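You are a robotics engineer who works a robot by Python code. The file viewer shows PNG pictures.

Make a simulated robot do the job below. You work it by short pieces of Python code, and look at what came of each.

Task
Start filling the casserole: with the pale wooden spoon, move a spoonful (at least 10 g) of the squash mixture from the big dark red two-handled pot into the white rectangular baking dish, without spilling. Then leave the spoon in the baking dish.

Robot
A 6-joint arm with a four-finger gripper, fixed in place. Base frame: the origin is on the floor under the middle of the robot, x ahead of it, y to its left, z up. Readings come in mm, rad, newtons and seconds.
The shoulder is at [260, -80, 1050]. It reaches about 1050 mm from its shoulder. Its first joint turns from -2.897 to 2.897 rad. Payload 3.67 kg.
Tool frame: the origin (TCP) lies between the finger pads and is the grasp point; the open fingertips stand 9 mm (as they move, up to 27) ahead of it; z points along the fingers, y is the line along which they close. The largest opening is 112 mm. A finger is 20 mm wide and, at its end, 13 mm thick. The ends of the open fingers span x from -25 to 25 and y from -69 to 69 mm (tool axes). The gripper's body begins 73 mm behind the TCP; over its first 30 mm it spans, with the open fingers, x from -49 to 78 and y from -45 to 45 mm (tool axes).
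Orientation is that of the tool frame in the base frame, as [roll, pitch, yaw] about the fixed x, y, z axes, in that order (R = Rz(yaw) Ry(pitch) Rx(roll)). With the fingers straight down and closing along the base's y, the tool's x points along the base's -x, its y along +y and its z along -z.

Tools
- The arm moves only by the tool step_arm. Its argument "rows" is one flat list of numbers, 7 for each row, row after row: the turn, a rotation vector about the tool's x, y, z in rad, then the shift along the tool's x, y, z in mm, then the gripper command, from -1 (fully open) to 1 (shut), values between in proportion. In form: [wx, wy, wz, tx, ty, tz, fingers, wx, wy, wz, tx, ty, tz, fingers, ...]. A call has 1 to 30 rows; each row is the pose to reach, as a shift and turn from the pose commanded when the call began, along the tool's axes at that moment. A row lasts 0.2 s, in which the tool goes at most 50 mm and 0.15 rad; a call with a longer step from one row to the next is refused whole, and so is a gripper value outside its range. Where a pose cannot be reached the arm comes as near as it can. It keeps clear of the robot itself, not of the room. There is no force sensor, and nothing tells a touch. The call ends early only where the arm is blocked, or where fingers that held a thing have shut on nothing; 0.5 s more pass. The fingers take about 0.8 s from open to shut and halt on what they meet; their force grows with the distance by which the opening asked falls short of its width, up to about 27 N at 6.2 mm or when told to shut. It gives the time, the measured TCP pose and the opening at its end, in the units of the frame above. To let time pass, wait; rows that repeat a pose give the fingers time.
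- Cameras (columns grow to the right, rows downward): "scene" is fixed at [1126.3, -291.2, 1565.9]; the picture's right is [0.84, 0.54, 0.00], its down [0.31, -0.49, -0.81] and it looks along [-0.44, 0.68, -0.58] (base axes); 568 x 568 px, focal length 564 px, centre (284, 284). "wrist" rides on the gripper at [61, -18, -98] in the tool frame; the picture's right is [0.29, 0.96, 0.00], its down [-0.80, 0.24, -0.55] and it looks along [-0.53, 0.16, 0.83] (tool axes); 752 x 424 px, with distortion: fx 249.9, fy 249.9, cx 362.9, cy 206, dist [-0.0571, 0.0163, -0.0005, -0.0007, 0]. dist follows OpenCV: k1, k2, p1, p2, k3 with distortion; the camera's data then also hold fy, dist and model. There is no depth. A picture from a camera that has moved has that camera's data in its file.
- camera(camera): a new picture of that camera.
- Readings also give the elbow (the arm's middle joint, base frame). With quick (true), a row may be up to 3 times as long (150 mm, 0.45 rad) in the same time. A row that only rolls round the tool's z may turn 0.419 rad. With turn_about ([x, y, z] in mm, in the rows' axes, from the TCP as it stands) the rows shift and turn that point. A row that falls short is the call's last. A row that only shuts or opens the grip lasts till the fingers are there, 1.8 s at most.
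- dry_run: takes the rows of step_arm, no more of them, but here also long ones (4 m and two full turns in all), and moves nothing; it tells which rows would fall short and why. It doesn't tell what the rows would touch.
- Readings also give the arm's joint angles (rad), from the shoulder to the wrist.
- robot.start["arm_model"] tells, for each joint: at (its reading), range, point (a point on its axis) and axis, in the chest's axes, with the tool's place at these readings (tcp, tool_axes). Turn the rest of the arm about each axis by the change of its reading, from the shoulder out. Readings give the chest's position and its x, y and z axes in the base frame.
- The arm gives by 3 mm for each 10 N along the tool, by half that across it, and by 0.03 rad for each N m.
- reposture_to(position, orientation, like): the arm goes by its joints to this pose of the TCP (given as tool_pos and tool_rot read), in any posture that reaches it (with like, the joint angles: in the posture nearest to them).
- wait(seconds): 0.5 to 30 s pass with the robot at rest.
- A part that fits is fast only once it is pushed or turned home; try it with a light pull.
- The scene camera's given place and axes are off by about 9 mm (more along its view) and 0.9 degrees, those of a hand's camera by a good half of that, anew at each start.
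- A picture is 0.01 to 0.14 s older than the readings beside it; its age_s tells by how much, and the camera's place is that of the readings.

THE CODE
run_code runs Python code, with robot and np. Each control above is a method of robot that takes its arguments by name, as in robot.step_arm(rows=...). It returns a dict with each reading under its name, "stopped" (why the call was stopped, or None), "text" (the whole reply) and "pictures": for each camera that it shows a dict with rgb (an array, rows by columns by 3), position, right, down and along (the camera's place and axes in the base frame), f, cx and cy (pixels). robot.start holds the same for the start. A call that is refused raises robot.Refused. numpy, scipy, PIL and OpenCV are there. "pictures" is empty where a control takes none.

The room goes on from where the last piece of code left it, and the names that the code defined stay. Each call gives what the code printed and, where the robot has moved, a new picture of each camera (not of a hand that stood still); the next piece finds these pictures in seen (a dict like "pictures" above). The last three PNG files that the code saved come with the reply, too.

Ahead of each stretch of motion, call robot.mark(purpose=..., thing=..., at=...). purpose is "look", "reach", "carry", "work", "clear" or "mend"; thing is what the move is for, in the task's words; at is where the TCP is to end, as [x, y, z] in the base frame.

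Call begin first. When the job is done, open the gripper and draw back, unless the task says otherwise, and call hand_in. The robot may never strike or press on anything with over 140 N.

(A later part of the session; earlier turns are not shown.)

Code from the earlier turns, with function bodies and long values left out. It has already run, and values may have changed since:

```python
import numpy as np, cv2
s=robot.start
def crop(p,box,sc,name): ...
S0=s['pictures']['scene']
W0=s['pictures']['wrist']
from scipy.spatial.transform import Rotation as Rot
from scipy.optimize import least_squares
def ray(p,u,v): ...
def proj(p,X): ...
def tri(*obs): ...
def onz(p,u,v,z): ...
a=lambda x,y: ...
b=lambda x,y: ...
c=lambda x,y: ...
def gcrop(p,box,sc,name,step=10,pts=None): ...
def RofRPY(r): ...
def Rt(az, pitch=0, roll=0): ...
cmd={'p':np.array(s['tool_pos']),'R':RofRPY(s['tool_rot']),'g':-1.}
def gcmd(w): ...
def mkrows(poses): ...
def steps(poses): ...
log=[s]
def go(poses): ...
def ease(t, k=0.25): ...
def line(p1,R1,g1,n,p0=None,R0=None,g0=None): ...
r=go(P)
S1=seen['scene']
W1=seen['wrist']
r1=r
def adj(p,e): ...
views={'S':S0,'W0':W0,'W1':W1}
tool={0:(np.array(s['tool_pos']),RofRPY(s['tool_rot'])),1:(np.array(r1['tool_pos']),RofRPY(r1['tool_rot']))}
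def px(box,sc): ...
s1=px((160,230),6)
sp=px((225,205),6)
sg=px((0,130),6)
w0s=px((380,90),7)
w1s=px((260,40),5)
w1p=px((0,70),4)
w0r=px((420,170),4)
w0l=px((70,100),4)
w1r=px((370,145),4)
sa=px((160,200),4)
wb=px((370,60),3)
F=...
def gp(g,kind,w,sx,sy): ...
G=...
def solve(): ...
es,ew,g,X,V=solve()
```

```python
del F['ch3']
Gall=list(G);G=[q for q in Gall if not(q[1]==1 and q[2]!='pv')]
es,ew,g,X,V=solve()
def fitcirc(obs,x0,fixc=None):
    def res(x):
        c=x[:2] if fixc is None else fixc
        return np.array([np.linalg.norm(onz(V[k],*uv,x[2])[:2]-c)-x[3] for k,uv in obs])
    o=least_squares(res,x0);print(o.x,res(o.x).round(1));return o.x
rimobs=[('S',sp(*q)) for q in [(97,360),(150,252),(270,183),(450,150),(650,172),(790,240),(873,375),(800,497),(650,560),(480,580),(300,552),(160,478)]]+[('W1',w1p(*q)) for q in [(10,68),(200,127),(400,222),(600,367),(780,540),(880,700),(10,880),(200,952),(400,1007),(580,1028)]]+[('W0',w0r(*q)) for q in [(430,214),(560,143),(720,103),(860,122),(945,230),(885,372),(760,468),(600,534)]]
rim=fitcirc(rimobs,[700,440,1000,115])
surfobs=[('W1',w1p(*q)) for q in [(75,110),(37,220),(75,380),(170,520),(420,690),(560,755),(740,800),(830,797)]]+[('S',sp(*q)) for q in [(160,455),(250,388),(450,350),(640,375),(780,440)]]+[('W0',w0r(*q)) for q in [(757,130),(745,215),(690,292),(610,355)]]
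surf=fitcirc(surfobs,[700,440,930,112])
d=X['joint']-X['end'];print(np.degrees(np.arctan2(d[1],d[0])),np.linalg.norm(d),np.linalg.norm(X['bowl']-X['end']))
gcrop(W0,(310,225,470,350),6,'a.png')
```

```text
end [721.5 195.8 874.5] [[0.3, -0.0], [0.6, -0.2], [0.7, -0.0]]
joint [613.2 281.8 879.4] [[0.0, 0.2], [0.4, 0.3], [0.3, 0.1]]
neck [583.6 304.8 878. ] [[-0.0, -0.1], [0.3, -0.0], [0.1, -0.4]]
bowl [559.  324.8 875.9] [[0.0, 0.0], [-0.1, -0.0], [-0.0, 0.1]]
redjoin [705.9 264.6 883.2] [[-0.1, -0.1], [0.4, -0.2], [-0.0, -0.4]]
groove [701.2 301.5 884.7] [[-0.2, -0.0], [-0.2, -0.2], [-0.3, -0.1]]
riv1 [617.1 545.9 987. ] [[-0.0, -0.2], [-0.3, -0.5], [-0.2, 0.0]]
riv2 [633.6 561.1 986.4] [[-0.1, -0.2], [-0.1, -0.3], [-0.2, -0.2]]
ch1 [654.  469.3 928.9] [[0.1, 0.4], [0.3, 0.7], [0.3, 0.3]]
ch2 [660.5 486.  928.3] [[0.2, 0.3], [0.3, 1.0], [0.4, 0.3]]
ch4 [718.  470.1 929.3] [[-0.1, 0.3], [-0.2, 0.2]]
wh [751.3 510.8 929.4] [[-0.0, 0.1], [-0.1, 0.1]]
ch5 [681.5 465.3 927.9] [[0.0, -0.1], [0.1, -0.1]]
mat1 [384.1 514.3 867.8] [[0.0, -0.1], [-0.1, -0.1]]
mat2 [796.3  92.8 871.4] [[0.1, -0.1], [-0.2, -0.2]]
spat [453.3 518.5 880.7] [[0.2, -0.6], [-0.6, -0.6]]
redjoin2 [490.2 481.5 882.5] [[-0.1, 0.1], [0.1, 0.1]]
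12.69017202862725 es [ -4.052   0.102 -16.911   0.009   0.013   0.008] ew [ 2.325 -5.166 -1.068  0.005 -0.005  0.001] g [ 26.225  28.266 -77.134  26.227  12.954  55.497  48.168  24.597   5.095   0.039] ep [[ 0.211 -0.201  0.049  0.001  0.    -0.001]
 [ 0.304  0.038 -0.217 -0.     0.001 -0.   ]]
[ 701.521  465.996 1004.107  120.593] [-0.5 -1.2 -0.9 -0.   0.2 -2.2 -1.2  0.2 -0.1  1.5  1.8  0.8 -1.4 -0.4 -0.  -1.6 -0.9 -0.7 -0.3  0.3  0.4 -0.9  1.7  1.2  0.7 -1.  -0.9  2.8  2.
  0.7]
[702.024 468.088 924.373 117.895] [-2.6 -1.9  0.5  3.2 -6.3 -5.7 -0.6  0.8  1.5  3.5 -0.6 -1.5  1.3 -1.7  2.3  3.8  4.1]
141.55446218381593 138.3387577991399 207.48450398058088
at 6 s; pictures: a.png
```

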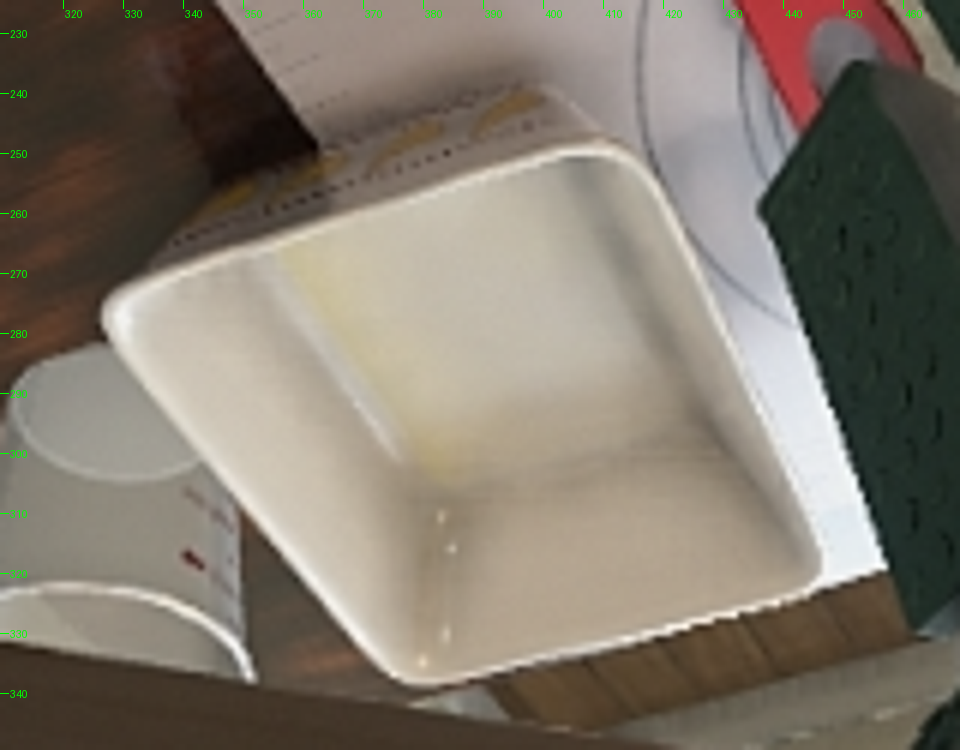

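```python
off=np.array(r['tool_pos'])-cmd['p']
u=(X['joint']-X['end']);u/=np.linalg.norm(u);gpnt=X['end']+60*u;print(gpnt)
P=line(np.r_[gpnt[:2],930]-off,Rt(141.6),gcmd(42),7);print(steps(P))
r=go(P);r2=r
S2=r['pictures'].get('scene');W2=r['pictures'].get('wrist');print(r['pictures'].keys())
```

```text
[674.512 233.101 876.596]
(np.float64(23.321760880137834), 0.001994662002279318)
t: 7.5
tool_pos: [675.0, 231.6, 928.3]
tool_rot: [-3.141, -0.002, -0.673]
width: 44.0
joint angles: [-0.782, 0.459, 0.0, 1.927, -0.005, 0.752, -1.681]
elbow: [418.8, 80.4, 1413.4]
joints allow a turn about the tool's z of: [4.712, -1.222]
chest position: [261.0, 1.2, 1048.4]
chest axes: [[1.0, 0.0, -0.0015], [0.0, 1.0, -0.0006], [0.0015, 0.0006, 1.0]]
stopped None err [-2.012 -1.401  0.6  ] [-0.001 -0.002 -0.003]
dict_keys([])
at 7 s; pictures: scene, wrist
```

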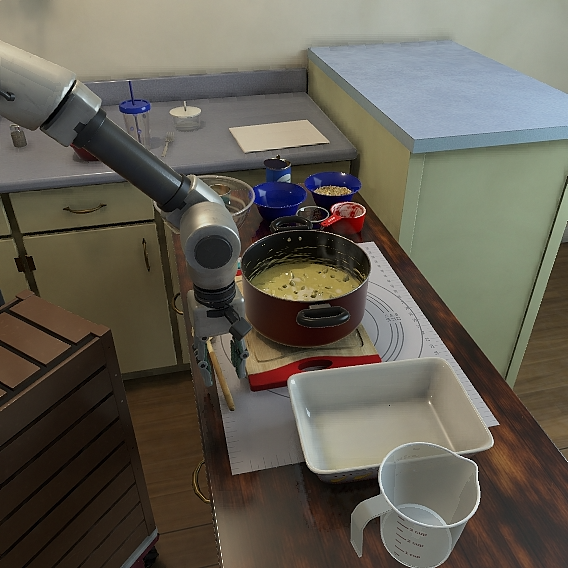

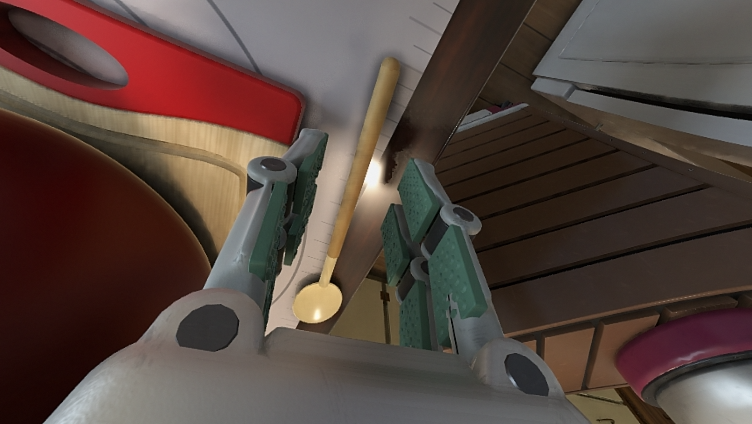

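```python
S2=seen['scene'];W2=seen['wrist']
pp=proj(adj(W2,ew),np.array([X[n] for n in ['end','joint','neck','bowl','redjoin','groove']]));print(pp)
gcrop(W2,(220,30,460,200),5,'a.png',pts=pp)
gcrop(W2,(270,220,390,340),8,'b.png',pts=pp)
gcrop(S2,(170,290,290,430),7,'c.png')
```

```text
[[392.136  64.556]
 [333.408 254.752]
 [324.683 283.242]
 [318.108 302.246]
 [290.255 143.517]
 [242.572 173.167]]
at 7 s; pictures: a.png, b.png, c.png
```

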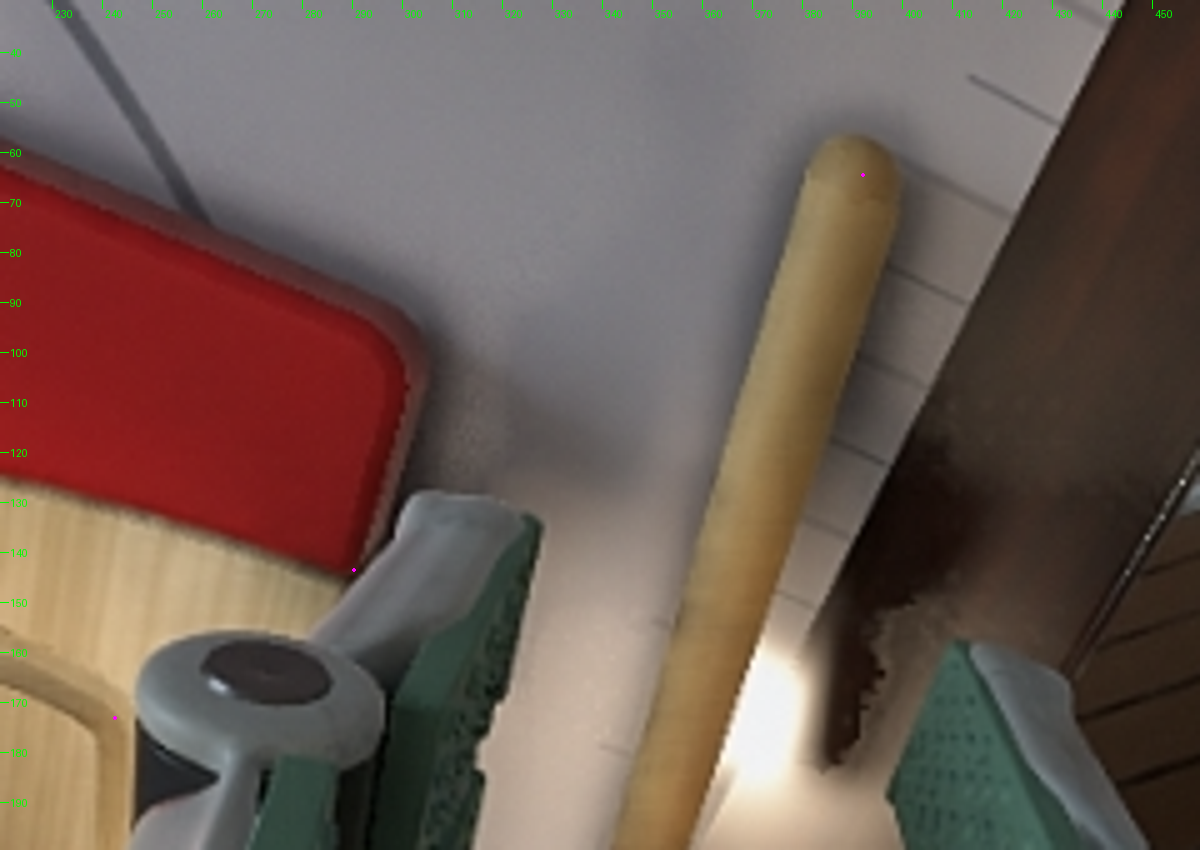

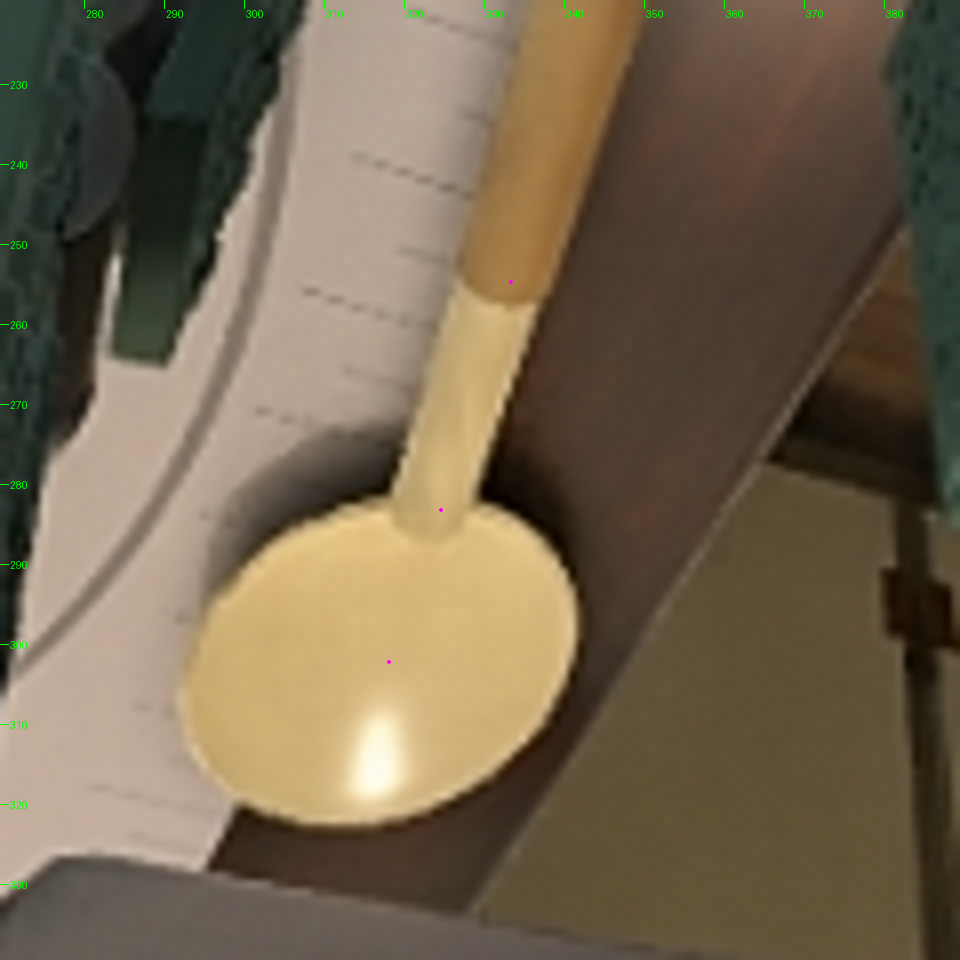

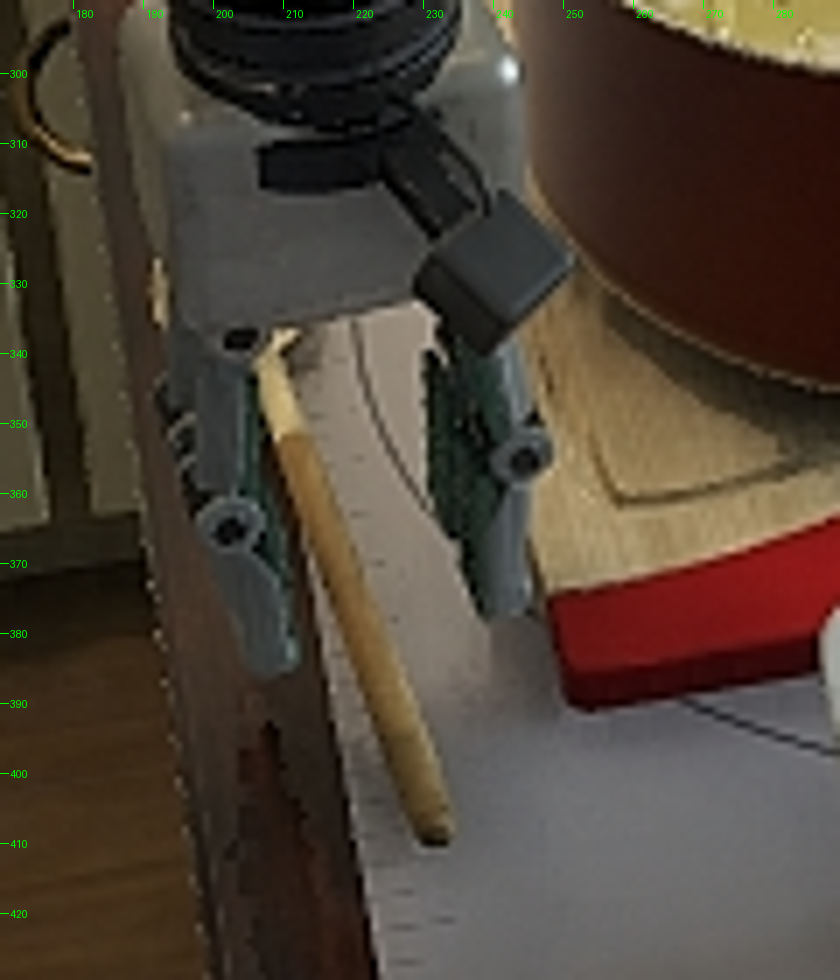

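```python
views['W2']=W2;tool[2]=(np.array(r2['tool_pos']),RofRPY(r2['tool_rot']))
w2a=px((220,30),5);w2b=px((270,220),8);s2=px((170,290),7)
F['end']['W2']=w2a(855,180);F['joint']['W2']=w2b(500,296);F['neck']['W2']=w2b(432,522);F['redjoin']['W2']=w2a(352,577);F['groove']['W2']=w2a(108,722)
F['tick']={'W2':w2a(968,76),'W1':w1s(626,28)};F['tick2']={'W2':w2a(1060,124),'W1':w1s(674,53)}
G.append(('S',2,'pv',44,1,1,s2(241,340)))
es,ew,g,X,V=solve()
bobs=[('W2',w2b(*q)) for q in [(181,700),(205,615),(290,530),(520,515),(579,620),(530,730),(430,808),(330,827),(220,785)]]+[('W1',w1s(*q)) for q in [(259,935),(280,868),(320,831),(400,838),(429,900),(400,975),(330,1014),(280,992)]]+[('W0',w0s(*q)) for q in [(749,270),(790,195),(870,135),(950,116),(1020,145),(1037,195),(990,280),(900,347),(830,358)]]+[('S',sa(*q)) for q in [(126,525),(140,490),(175,478),(210,492),(222,525),(208,556),(160,571),(135,555)]]
def bres(x):
    c=x[:3];R=Rot.from_euler('ZYX',[141.6,x[3],x[4]],degrees=True).as_matrix();o_=[]
    for k,uv in bobs:
        o,d=ray(V[k],*uv);q=R.T@(o+d*((c-o)@R[:,2])/(d@R[:,2])-c);o_.append((np.hypot(q[0]/x[5],q[1]/x[6])-1)*28)
    return np.array(o_)
bo=least_squares(bres,[559,325,877,0,0,32,24]);print(bo.x,bo.fun.round(1))
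T=lambda P,t=2:tool[t][1].T@(P-tool[t][0])
for n in ['end','joint','neck','bowl','tick']:print(n,T(X[n]))
```

```text
end [721.4 196.2 874.4] [[0.5, -0.0], [0.7, -0.2], [0.4, 0.1], [0.1, -0.0]]
joint [613.1 282.1 880. ] [[0.1, -0.0], [0.6, 0.4], [0.1, 0.4], [0.3, -0.4]]
neck [583.6 305.1 878.6] [[-0.0, -0.2], [0.4, 0.1], [0.0, -0.2], [0.2, -0.2]]
bowl [558.9 325.  876.2] [[0.0, 0.0], [-0.1, -0.0], [-0.1, 0.1]]
redjoin [705.5 264.5 883.4] [[-0.3, -0.1], [0.3, -0.3], [0.3, -0.2], [-0.3, -0.2]]
groove [701.2 301.7 884.9] [[-0.1, -0.0], [-0.2, -0.1], [-0.4, -0.1], [0.1, 0.1]]
riv1 [617.1 546.  987.2] [[-0.0, -0.2], [-0.3, -0.6], [-0.2, 0.0]]
riv2 [633.5 561.2 986.6] [[-0.1, -0.2], [-0.1, -0.4], [-0.2, -0.2]]
ch1 [653.9 469.4 929.1] [[0.1, 0.4], [0.3, 0.7], [0.3, 0.3]]
ch2 [660.5 486.1 928.5] [[0.2, 0.3], [0.3, 1.0], [0.4, 0.4]]
ch4 [718.  470.1 929.6] [[-0.1, 0.3], [-0.2, 0.2]]
wh [751.2 510.8 929.6] [[-0.0, 0.1], [-0.1, 0.1]]
ch5 [681.5 465.3 928.2] [[0.0, -0.1], [0.1, -0.1]]
mat1 [384.  514.8 868. ] [[0.0, -0.1], [-0.1, -0.1]]
mat2 [795.9  93.  871.5] [[0.1, -0.1], [-0.3, -0.3]]
spat [453.3 518.9 880.9] [[0.2, -0.6], [-0.6, -0.5]]
redjoin2 [490.1 481.8 882.7] [[-0.1, 0.1], [0.2, 0.2]]
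tick [725.8 181.6 869. ] [[0.0, 0.1], [-0.0, -0.3]]
tick2 [718.7 175.1 876.3] [[-0.0, 0.1], [0.0, -0.2]]
14.619893596630762 es [ -4.772   0.753 -16.346   0.01    0.014   0.008] ew [ 2.301 -5.057 -0.946  0.006 -0.004  0.001] g [ 26.151  28.209 -77.103  26.146  12.91   55.522  48.108  24.573   5.087  -0.008] ep [[ 0.266 -0.139  0.049  0.     0.001 -0.   ]
 [ 0.207  0.18  -0.357 -0.001  0.    -0.001]
 [ 0.329 -0.255  0.21   0.001  0.001  0.   ]]
[559.414 324.492 876.576  -2.417 -12.213  32.577  23.232] [ 0.1  0.2  0.1 -0.8 -0.4 -0.8  0.1 -0.2 -0.5 -0.6  0.   0.5 -0.8 -0.5 -0.2  0.7 -0.4 -0.2  0.   0.7  0.3 -0.7 -0.3 -0.6  1.4  0.6  0.1  1.7 -0.1
 -0.4 -0.3 -0.   0.6  0.4]
end [58.197 -1.216 54.017]
joint [-80.004  -0.898  48.159]
neck [-117.374   -0.467   49.475]
bowl [-149.092   -0.67    51.843]
tick [70.748  7.488 59.416]
at 7 s; pictures: none, as the robot has not moved
```

```python
P=line(cmd['p']+[0,0,-30],cmd['R'],gcmd(42),4)
P+=[(P[-1][0],cmd['R'],1.)]
r=go(P);r3=r
```

```text
t: 9.6
tool_pos: [675.0, 232.4, 899.9]
tool_rot: [3.138, 0.0, -0.673]
width: 10.8
joint angles: [-0.78, 0.511, 0.0, 1.934, -0.002, 0.698, -1.688]
elbow: [430.3, 91.4, 1401.1]
joints allow a turn about the tool's z of: [4.712, -1.222]
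chest position: [261.0, 1.2, 1048.4]
chest axes: [[1.0, 0.0, -0.0014], [0.0, 1.0, -0.0006], [0.0014, 0.0006, 1.0]]
stopped None err [-2.012 -0.601  2.2  ] [-0.003  0.002 -0.003]
at 10 s; pictures: scene, wrist
```

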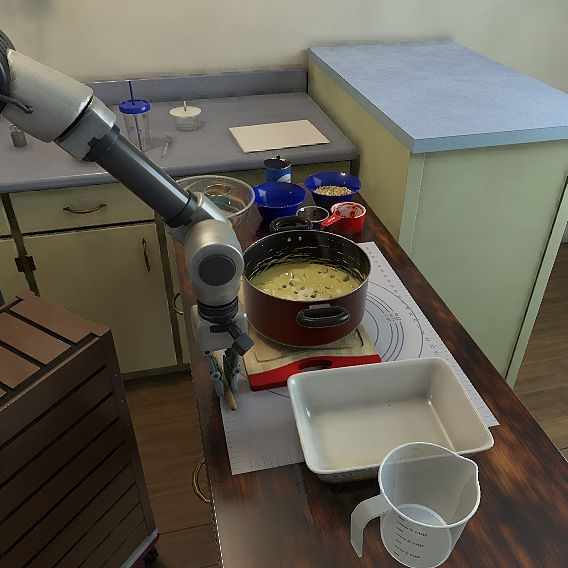

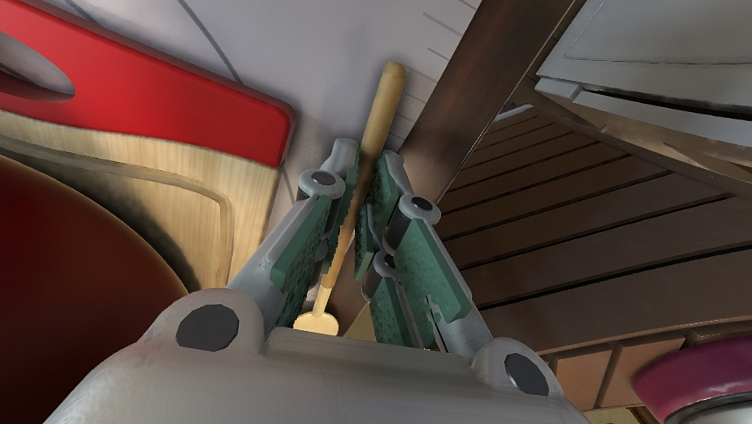

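```python
S3=seen['scene'];W3=seen['wrist'];tool[3]=(np.array(r3['tool_pos']),RofRPY(r3['tool_rot']))
def bowlrim(c,R,n=40,a=32.6,b=23.2):
    t=np.linspace(0,2*np.pi,n,endpoint=False);return c+np.c_[a*np.cos(t),b*np.sin(t),0*t]@R.T
Rb=Rot.from_euler('ZYX',[141.6,bo.x[3],bo.x[4]],degrees=True).as_matrix()
pp=proj(adj(W3,ew),np.r_[np.array([X[n] for n in ['end','joint','neck','bowl','redjoin','groove','tick']]),bowlrim(bo.x[:3],Rb)])
gcrop(W3,(280,50,450,345),4,'a.png',pts=pp)
gcrop(W3,(280,270,360,345),12,'b.png',pts=pp)
# dish rim: rectangle fit
sc_=px((270,330),4);wd=px((310,225),6)
dob=[('S',sc_(*q),e) for q,e in [((200,164),'y+'),((560,120),'y+'),((750,190),'x+'),((860,380),'x+'),((260,566),'y-'),((400,547),'y-'),((810,485),'y-'),((88,280),'x-'),((135,480),'x-')]]+[('W0',wd(*q),e) for q,e in [((200,265),'x-'),((500,168),'x-'),((690,255),'y+'),((790,475),'y+'),((750,604),'x+'),((520,666),'x+'),((160,402),'y-'),((330,614),'y-')]]
def dres(x):
    o_=[]
    for k,uv,e in dob:
        q=onz(V[k],*uv,x[2])[:2]-x[:2];a_=np.radians(x[3]);q=np.array([q@[np.cos(a_),np.sin(a_)],q@[-np.sin(a_),np.cos(a_)]])
        i=0 if e[0]=='x' else 1;o_.append(q[i]-(1 if e[1]=='+' else -1)*x[4+i])
    return o_
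do=least_squares(dres,[950,270,935,42,130,90]);print(do.x,do.fun.round(1));dish=do.x
def dloc(P):
    a_=np.radians(dish[3]);q=np.atleast_2d(P)[:,:2]-dish[:2];return np.c_[q@[np.cos(a_),np.sin(a_)],q@[-np.sin(a_),np.cos(a_)],np.atleast_2d(P)[:,2]]
for q in [(640,292),(730,470),(400,305),(175,340)]:print(dloc(onz(V['S'],*sc_(*q),878)))
for q in [(440,490),(700,440),(400,455),(270,270),(590,180)]:print(dloc(onz(V['W0'],*wd(*q),878)))
print('jug',fitcirc([('S',sc_(*q)) for q in [(440,600),(480,497),(600,451),(700,475),(500,712),(600,770),(700,787),(800,740)]]+[('W0',wd(*q)) for q in [(10,595),(90,585),(190,612),(245,670)]],[1050,120,1000,55]))
am=s['arm_model'];CH=np.array(r3['chest position']);CA=np.array(r3['chest axes']).T
def fk(q):
    p=np.array(am['tcp']);R=np.array(am['tool_axes']).T;pts=[]
    for i in range(6,-1,-1):
        if i==2: continue
        ax=np.array(am['axis'][i]);o=np.array(am['point'][i]);M=Rot.from_rotvec(ax/np.linalg.norm(ax)*(q[i]-am['at'][i])).as_matrix()
        p=o+M@(p-o);R=M@R;pts=[o]+[o+M@(x-o) for x in pts]
    return CH+CA@p,CA@R,CH+np.array(pts)@CA.T
def ik(p,R,q0):
    idx=[0,1,3,4,5,6]
    def f(x):
        q=np.zeros(7);q[idx]=x;pp_,RR,_=fk(q);return np.r_[pp_-p,300*Rot.from_matrix(RR@R.T).as_rotvec()]
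    o=least_squares(f,np.array(q0)[idx],method='lm');q=np.zeros(7);q[idx]=o.x;return q,o.cost
print(fk(r3['joint angles']))
```

```text
[953.246 267.829 939.606  41.443 133.627  94.866] [-0.5 -0.2 -0.1 -1.2 -0.1 -0.7 -0.1  0.  -0.8  0.2  0.5  0.4  0.3 -1.1  2.5  1.1 -0.2]
[[100.904  52.285 878.   ]]
[[100.468 -39.457 878.   ]]
[[  1.096  62.131 878.   ]]
[[-93.886  59.352 878.   ]]
[[ 93.621 -54.316 878.   ]]
[[108.213  58.501 878.   ]]
[[ 63.594 -60.475 878.   ]]
[[-62.098 -60.983 878.   ]]
[[-55.865  65.434 878.   ]]
[1058.337  145.843  985.358   58.378] [ 0.9 -0.6  0.3 -0.5  0.5 -0.5  0.8 -0.2 -2.1  0.9  0.4  0. ]
jug [1058.337  145.843  985.358   58.378]
(array([673.773, 233.427, 900.425]), array([[ 0.783, -0.622, -0.   ],
       [-0.622, -0.783, -0.003],
       [ 0.001,  0.002, -1.   ]]), array([[ 259.692,  -78.889,  899.55 ],
       [ 259.702,  -78.8  , 1049.55 ],
       [ 431.996,   91.867, 1399.65 ],
       [ 508.723,  167.77 , 1333.014],
       [ 673.832,  234.025, 1136.925],
       [ 673.8  ,  233.826, 1066.925]]))
at 10 s; pictures: a.png, b.png
```

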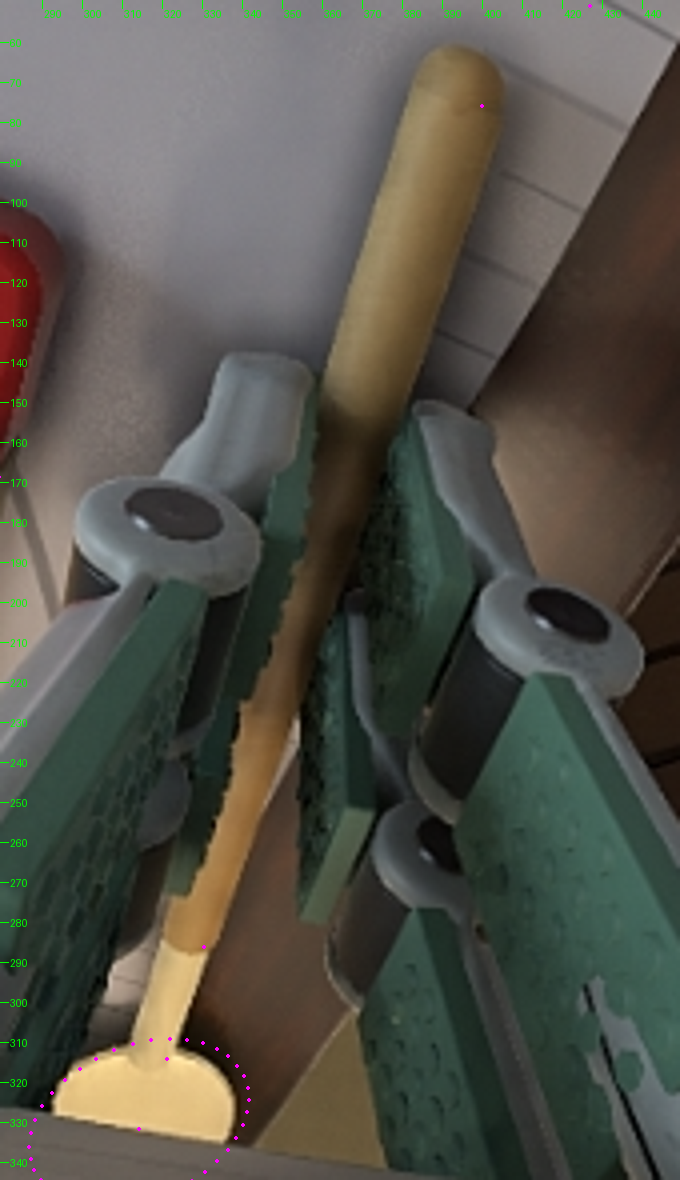

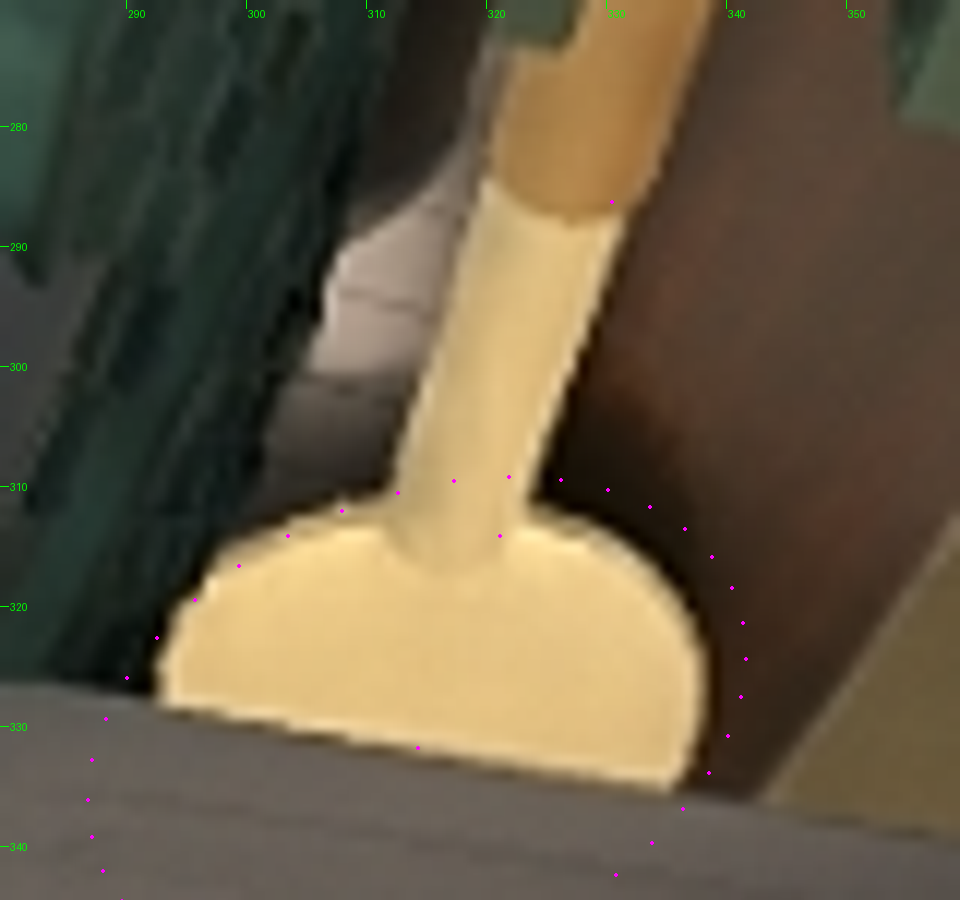

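```python
from scipy.interpolate import PchipInterpolator
Bt=np.array([-149,-3.5,23.3])
off=np.array([-2,-.7,1.5])
def pose_of(w):  # w: bowl x,y,z, az,pitch,roll -> true TCP pose
    R=Rt(*w[3:6]);return np.array(w[:3])-R@Bt,R
def cur():
    R=cmd['R'];e=Rot.from_matrix(R@np.diag([-1.,1,-1])).as_euler('ZYX',degrees=True);return np.r_[cmd['p']+off+R@Bt,e]
def path(ws,n,g=1.,k=.25,wts=None):
    ws=np.array(ws,float)
    d=[max(np.linalg.norm(b[:3]-a[:3]),np.linalg.norm(pose_of(b)[0]-pose_of(a)[0]),250*Rot.from_matrix(Rt(*a[3:]).T@Rt(*b[3:])).magnitude()) for a,b in zip(ws,ws[1:])]
    if wts is not None: d=np.array(d)*wts
    t=np.r_[0,np.cumsum(d)];f=PchipInterpolator(t/t[-1],ws)
    out=[]
    for i in range(n):
        p,R=pose_of(f(ease((i+1)/n,k)));out.append((p-off,R,g))
    return out
tt=np.linspace(0,2*np.pi,24,endpoint=False)
SP=np.r_[[[x,-3.5,25.5+(x-58)*.042,5.5] for x in np.linspace(-115,58,40)],[[Bt[0]+32.6*k*np.cos(t),Bt[1]+23.2*k*np.sin(t),Bt[2]+8*np.sqrt(1-k*k)+1.4*k*np.cos(t),1] for t in tt for k in (1,.85,.5)]]
GP=np.array([[x,y,z,0] for x in(-26,26) for y,z in[(-19,26),(19,26),(-28,-22),(28,-22)]]+[[x,y,z,0] for x in(-55,0,85) for y in(-45,0,45) for z in(-73,-105,-135)]+[[0,0,z,50] for z in(-170,-200,-237)])
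PC=rim[:2]
def potclear(P):
    rr=np.linalg.norm(P[:,:2]-PC,axis=1);z=P[:,2]
    wall=np.hypot(rr-119,np.maximum(z-1004,0))-2
    return np.where(rr<119,np.minimum(wall,z-887),wall)
def dishclear(P):
    q=dloc(P);best=np.full(len(P),1e9)
    for z in np.linspace(877,940,22):
        f=(z-877)/63;hx,hy,rc=108+f*21,68+f*22,15
        e=np.abs(q[:,:2])-[hx-rc,hy-rc];sd=np.linalg.norm(np.maximum(e,0),axis=1)+np.minimum(e.max(1),0)-rc
        best=np.minimum(best,np.hypot(sd,q[:,2]-z))
    return np.minimum(best,np.where(sd<0,q[:,2]-877,1e9))
def jugclear(P): return np.hypot(np.maximum(np.linalg.norm(P[:,:2]-[1058,146],axis=1)-70,0),np.maximum(P[:,2]-995,0))
def check(P,q0=None,every=1):
    q=np.array(log[-1]['joint angles'] if q0 is None else q0)
    for i,(p,R,g_) in enumerate(P):
        p=p+off;q,c_=ik(p,R,q);a_=p+SP[:,:3]@R.T;b_=p+GP[:,:3]@R.T
        if i%every==0 or i==len(P)-1: print(i,(p+R@Bt).round(),'tcp',p.round(),q.round(2),'%.0e'%c_,'pot %.0f %.0f dish %.0f %.0f jug %.0f'%((potclear(a_)-SP[:,3]).min(),(potclear(b_)-GP[:,3]).min(),(dishclear(a_)-SP[:,3]).min(),(dishclear(b_)-GP[:,3]).min(),min((jugclear(b_)-GP[:,3]).min(),(jugclear(a_)-SP[:,3]).min())))
    return q
AZ=95
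def potw(s_,z,pitch,roll=0,az=None):
    az=AZ if az is None else az
    return [PC[0]+s_*np.cos(np.radians(az)),PC[1]+s_*np.sin(np.radians(az)),z,az,pitch,roll]
w0=cur();print(w0)
P1=path([w0,w0+[0,0,90,0,0,0],[585,352,1035,134,6,0],[655,420,1048,112,22,0],potw(-10,1012,34)],18)
print(steps(P1));q=check(P1)
P2=path([potw(-10,1012,34),potw(5,950,39),potw(32,918,36),potw(70,912,31),potw(72,927,27),potw(71,975,13),potw(62,1025,2.4)],26)
q=check(P2,q)
```

```text
[560.415 327.595 875.9   141.6     0.      0.   ]
(np.float64(33.25514953865582), 0.12650118131283528)
0 [560. 328. 879.] tcp [675. 232. 903.] [-0.78  0.51  0.    1.93  0.    0.7  -1.7 ] 1e-26 pot 52 48 dish 104 57 jug 227
1 [560. 328. 890.] tcp [675. 232. 913.] [-0.78  0.49  0.    1.93  0.    0.72 -1.7 ] 2e-26 pot 52 48 dish 100 64 jug 227
2 [560. 328. 906.] tcp [675. 232. 930.] [-0.78  0.46  0.    1.92  0.    0.76 -1.7 ] 7e-26 pot 52 48 dish 94 77 jug 227
3 [560. 328. 929.] tcp [675. 232. 952.] [-0.78  0.43  0.    1.9   0.    0.81 -1.7 ] 2e-26 pot 52 53 dish 88 96 jug 229
4 [560. 328. 955.] tcp [675. 232. 979.] [-0.78  0.39  0.    1.87  0.    0.87 -1.7 ] 3e-26 pot 52 67 dish 88 98 jug 234
5 [562. 329. 982.] tcp [ 676.  233. 1006.] [-0.78  0.36  0.    1.84 -0.01  0.94 -1.68] 1e-26 pot 50 80 dish 95 105 jug 242
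6 [ 569.  337. 1010.] tcp [ 679.  237. 1039.] [-0.79  0.33  0.    1.8  -0.05  1.01 -1.6 ] 3e-26 pot 40 80 dish 112 119 jug 257
7 [ 580.  347. 1031.] tcp [ 682.  242. 1067.] [-0.82  0.32  0.    1.75 -0.1   1.08 -1.5 ] 1e-27 pot 35 82 dish 132 136 jug 265
8 [ 592.  359. 1038.] tcp [ 686.  249. 1081.] [-0.84  0.32  0.    1.71 -0.15  1.13 -1.39] 2e-26 pot 30 82 dish 144 146 jug 268
9 [ 608.  376. 1043.] tcp [ 690.  260. 1095.] [-0.87  0.35  0.    1.65 -0.21  1.19 -1.26] 1e-27 pot 27 83 dish 157 156 jug 273
10 [ 627.  394. 1046.] tcp [ 695.  275. 1108.] [-0.91  0.39  0.    1.57 -0.26  1.29 -1.12] 2e-26 pot 30 84 dish 170 168 jug 281
11 [ 645.  412. 1048.] tcp [ 699.  290. 1120.] [-0.94  0.45  0.    1.47 -0.31  1.4  -0.99] 1e-26 pot 42 88 dish 183 181 jug 291
12 [ 662.  426. 1047.] tcp [ 701.  305. 1128.] [-0.96  0.52  0.    1.36 -0.33  1.52 -0.89] 3e-26 pot 56 91 dish 192 191 jug 302
13 [ 677.  437. 1039.] tcp [ 704.  319. 1128.] [-0.98  0.59  0.    1.25 -0.35  1.62 -0.81] 1e-26 pot 67 88 dish 195 192 jug 309
14 [ 688.  446. 1029.] tcp [ 706.  330. 1124.] [-0.99  0.66  0.    1.16 -0.36  1.71 -0.74] 4e-26 pot 68 83 dish 194 190 jug 314
15 [ 696.  452. 1020.] tcp [ 707.  339. 1119.] [-0.99  0.72  0.    1.08 -0.36  1.78 -0.7 ] 3e-27 pot 65 77 dish 192 188 jug 316
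16 [ 701.  455. 1014.] tcp [ 708.  344. 1116.] [-0.99  0.76  0.    1.03 -0.36  1.82 -0.68] 4e-26 pot 63 74 dish 191 187 jug 317
17 [ 702.  456. 1012.] tcp [ 709.  346. 1115.] [-1.    0.77  0.    1.01 -0.36  1.83 -0.67] 2e-26 pot 63 73 dish 190 186 jug 317
0 [ 702.  456. 1011.] tcp [ 709.  346. 1114.] [-1.    0.77  0.    1.01 -0.37  1.83 -0.67] 4e-26 pot 62 72 dish 190 186 jug 317
1 [ 702.  456. 1007.] tcp [ 708.  347. 1111.] [-1.    0.78  0.    1.01 -0.37  1.84 -0.67] 9e-27 pot 60 69 dish 188 184 jug 317
2 [ 702.  457. 1001.] tcp [ 708.  349. 1107.] [-1.    0.79  0.    1.   -0.38  1.84 -0.66] 3e-26 pot 57 65 dish 186 182 jug 317
3 [702. 458. 993.] tcp [ 708.  352. 1101.] [-1.01  0.81  0.    1.   -0.38  1.85 -0.66] 4e-26 pot 52 59 dish 183 179 jug 316
4 [702. 460. 984.] tcp [ 708.  355. 1093.] [-1.01  0.83  0.    0.99 -0.39  1.85 -0.65] 6e-26 pot 47 51 dish 179 175 jug 316
5 [702. 463. 972.] tcp [ 707.  360. 1083.] [-1.02  0.85  0.    0.97 -0.4   1.86 -0.65] 7e-26 pot 41 43 dish 174 171 jug 316
6 [701. 467. 959.] tcp [ 707.  366. 1071.] [-1.03  0.88  0.    0.96 -0.4   1.86 -0.64] 1e-26 pot 35 35 dish 169 166 jug 316
7 [701. 472. 947.] tcp [ 706.  371. 1059.] [-1.03  0.9   0.    0.95 -0.39  1.85 -0.63] 2e-27 pot 28 29 dish 163 160 jug 315
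8 [700. 479. 935.] tcp [ 706.  377. 1045.] [-1.03  0.91  0.    0.95 -0.38  1.83 -0.62] 3e-26 pot 21 30 dish 156 153 jug 315
9 [700. 489. 924.] tcp [ 705.  384. 1032.] [-1.04  0.93  0.    0.95 -0.37  1.8  -0.61] 3e-26 pot 14 21 dish 150 149 jug 316
10 [699. 500. 917.] tcp [ 704.  393. 1023.] [-1.04  0.94  0.    0.93 -0.35  1.79 -0.6 ] 2e-26 pot 11 13 dish 147 149 jug 319
11 [697. 516. 914.] tcp [ 703.  406. 1017.] [-1.05  0.97  0.    0.88 -0.34  1.79 -0.6 ] 2e-26 pot 8 19 dish 150 156 jug 325
12 [696. 532. 912.] tcp [ 702.  418. 1012.] [-1.05  0.99  0.    0.85 -0.32  1.78 -0.6 ] 4e-26 pot 7 30 dish 153 162 jug 331
13 [695. 537. 915.] tcp [ 702.  419. 1009.] [-1.05  0.96  0.    0.89 -0.29  1.73 -0.59] 2e-26 pot 8 32 dish 151 161 jug 331
14 [695. 538. 929.] tcp [ 702.  415. 1016.] [-1.03  0.91  0.    0.95 -0.26  1.66 -0.6 ] 3e-26 pot 8 28 dish 150 160 jug 328
15 [695. 538. 940.] tcp [ 703.  410. 1020.] [-1.02  0.86  0.    1.01 -0.24  1.6  -0.6 ] 1e-26 pot 7 24 dish 147 158 jug 326
16 [695. 537. 951.] tcp [ 703.  405. 1023.] [-1.01  0.81  0.    1.07 -0.21  1.53 -0.61] 4e-26 pot 5 21 dish 144 156 jug 323
17 [695. 537. 962.] tcp [ 704.  401. 1027.] [-0.99  0.77  0.    1.12 -0.18  1.47 -0.63] 3e-26 pot 5 18 dish 141 154 jug 319
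18 [695. 537. 973.] tcp [ 704.  398. 1031.] [-0.98  0.74  0.    1.17 -0.15  1.42 -0.64] 3e-26 pot 5 16 dish 140 153 jug 314
19 [695. 536. 986.] tcp [ 704.  394. 1036.] [-0.96  0.7   0.    1.21 -0.12  1.37 -0.66] 4e-26 pot 7 16 dish 139 153 jug 311
20 [696. 534. 997.] tcp [ 705.  390. 1041.] [-0.95  0.67  0.    1.24 -0.09  1.34 -0.68] 4e-26 pot 10 16 dish 138 153 jug 307
21 [ 696.  532. 1007.] tcp [ 705.  386. 1045.] [-0.94  0.65  0.    1.27 -0.07  1.31 -0.7 ] 5e-26 pot 13 18 dish 138 153 jug 305
22 [ 696.  530. 1015.] tcp [ 705.  384. 1049.] [-0.93  0.63  0.    1.28 -0.05  1.29 -0.71] 1e-26 pot 16 20 dish 139 153 jug 303
23 [ 696.  529. 1020.] tcp [ 705.  382. 1052.] [-0.92  0.61  0.    1.29 -0.04  1.27 -0.72] 2e-26 pot 18 22 dish 139 154 jug 302
24 [ 696.  528. 1024.] tcp [ 705.  381. 1054.] [-0.92  0.61  0.    1.3  -0.03  1.27 -0.73] 4e-26 pot 20 23 dish 139 154 jug 301
25 [ 696.  528. 1025.] tcp [ 706.  380. 1055.] [-0.92  0.6   0.    1.3  -0.03  1.26 -0.73] 6e-27 pot 20 24 dish 139 154 jug 301
at 10 s; pictures: none, as the robot has not moved
```

```python
print(robot.dry_run(rows=mkrows(P1))['text'])
robot.mark(purpose='carry',thing='pale wooden spoon',at=[709,346,1115])
r=go(P1);r4=r
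```

```text
every row is in reach
t: 13.5
tool_pos: [709.1, 347.0, 1112.1]
tool_rot: [-3.138, -0.592, -1.486]
width: 10.8
joint angles: [-0.998, 0.766, 0.0, 1.018, -0.363, 1.829, -0.665]
elbow: [434.6, 192.2, 1325.9]
joints allow a turn about the tool's z of: [3.665, -2.269]
chest position: [261.9, 1.2, 1049.3]
chest axes: [[1.0, 0.0, -0.0015], [0.0, 1.0, -0.0012], [0.0015, 0.0012, 1.0]]
stopped None err [-1.437  0.648 -1.036] [ 0.002 -0.003 -0.   ]
at 14 s; pictures: scene, wrist
```

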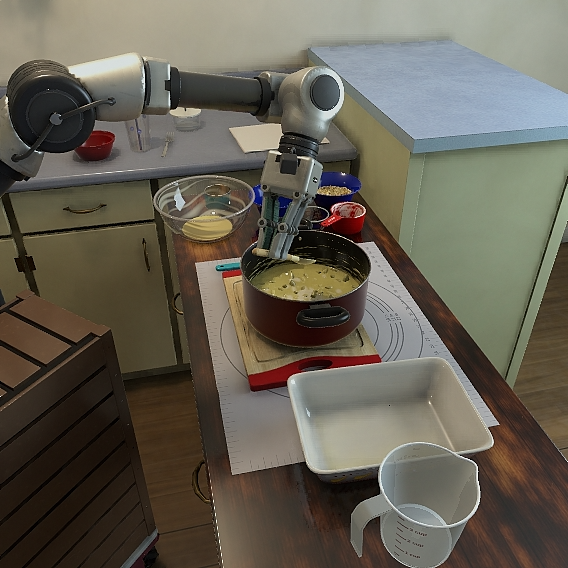

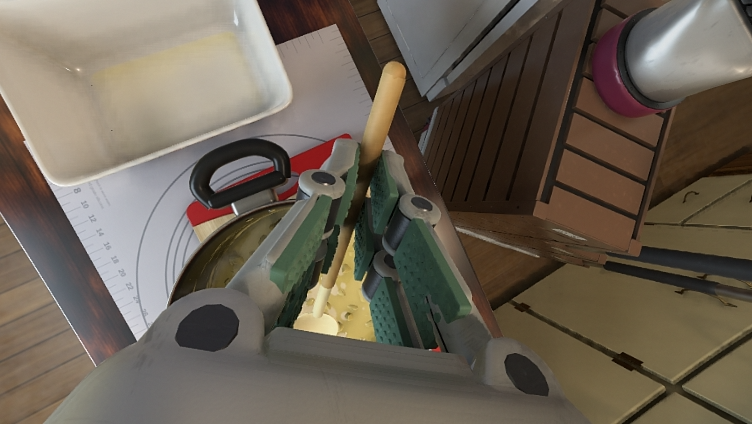

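```python
S4=seen['scene'];W4=seen['wrist'];tool[4]=(np.array(r4['tool_pos']),RofRPY(r4['tool_rot']))
D=np.diag([-1.,1,-1])
def bowlw(t,B,pitch,roll,n=24):
    p,R=t;return bowlrim(p+R@B,R@D@Rot.from_euler('YX',[pitch,roll],degrees=True).as_matrix(),n)
gcrop(S4,(245,230,330,285),12,'a.png')
gcrop(S4,(245,230,330,285),12,'b.png',pts=proj(V['S'],np.r_[bowlw(tool[4],Bt,-2.4,0),tool[4][0]+SP[[0,8,39],:3]@tool[4][1].T]))
gcrop(W4,(280,270,360,345),12,'c.png',pts=proj(adj(W4,ew),bowlw(tool[4],Bt,-2.4,0,40)))
```

```text
at 14 s; pictures: a.png, b.png, c.png
```

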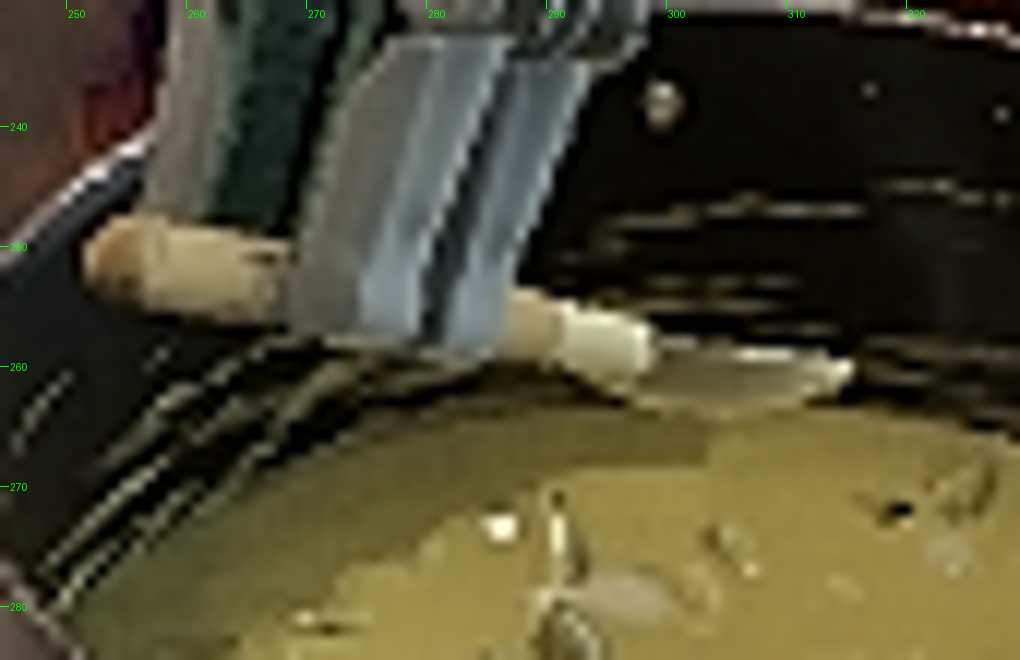

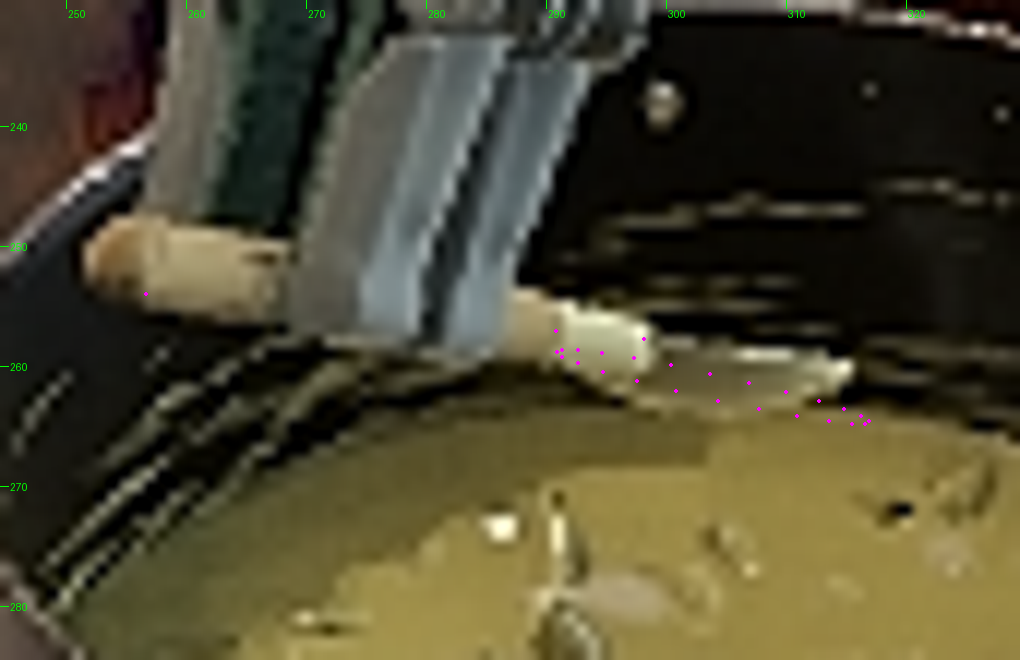

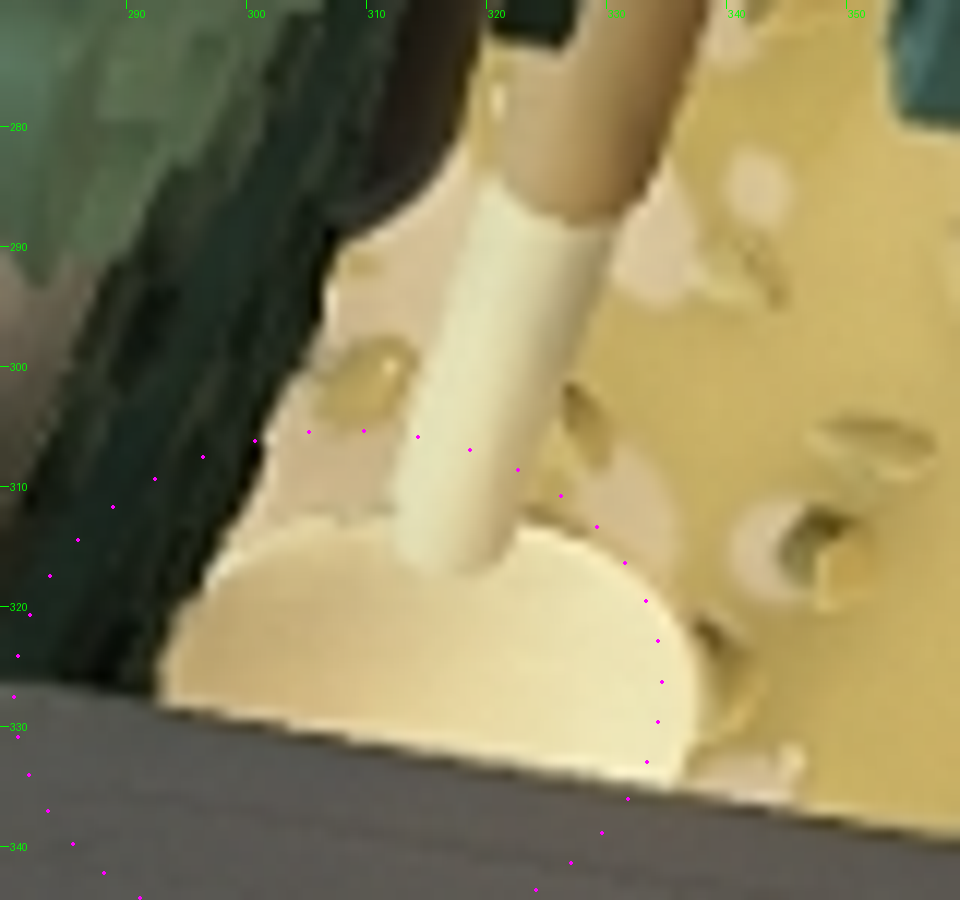

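```python
w4=px((280,270),12);s4=px((245,230),12)
wobs=[w4(*q) for q in [(215,585),(260,548),(330,527),(385,523),(525,527),(600,548),(670,600),(702,670),(697,735),(675,785)]]
VW4=adj(W4,ew)
def f(x):
    Pw=bowlw(tool[4],x[:3],x[3],x[4],720);a_=proj(VW4,Pw);b_=proj(V['S'],Pw)+x[5:7]
    o_=[np.linalg.norm(a_-uv,axis=1).min()/.6 for uv in wobs]
    i=b_[:,0].argmax();o_+=list((b_[i]-s4(852,369))/.4)
    o_+=[np.linalg.norm(b_-s4(*q),axis=1).min()/.4 for q in [(690,343),(770,353)]]
    e=proj(V['S'],tool[4][0]+tool[4][1]@[58,-3.5,24.5])[0]+x[5:7];o_+=list((e-s4(130,257))/.7)
    return np.r_[o_,(x[0]+149)/1.5,(x[3]+2.4)/3]
for r0 in(-5,-12):
    o=least_squares(f,[-149,-3.5,20,-2.4,r0,-1,-2],diff_step=1e-3);print(o.x,o.fun.round(1))
pp=proj(VW4,np.r_[np.c_[PC[0]+120.6*np.cos(tt),PC[1]+120.6*np.sin(tt),1004+0*tt],[np.r_[dish[:2]+Rot.from_euler('z',dish[3],degrees=True).apply([x,y,0])[:2],dish[2]] for x,y in [(a_*dish[4],b_*dish[5]) for a_ in(-1,-.5,0,.5,1) for b_ in(-1,0,1) if abs(a_)==1 or abs(b_)==1]]])
gcrop(W4,(0,0,400,330),3,'a.png',pts=pp,step=20)
```

```text
[-151.132    0.237   20.923    0.347   -9.536   -0.792   -1.367] [ 1.3  0.7  0.5  0.4  0.5  0.   0.1  0.2  0.1  0.2 -0.8 -0.3  0.4  0.3  1.   1.5 -1.4  0.9]
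[-150.806    0.193   20.352   -0.286   -8.81    -0.719   -1.796] [ 1.5  0.5  0.3  0.5  0.4  0.3  0.5  0.3  0.3  0.8 -0.5 -1.9  0.9  0.5  1.1  0.9 -1.2  0.7]
at 14 s; pictures: a.png
```

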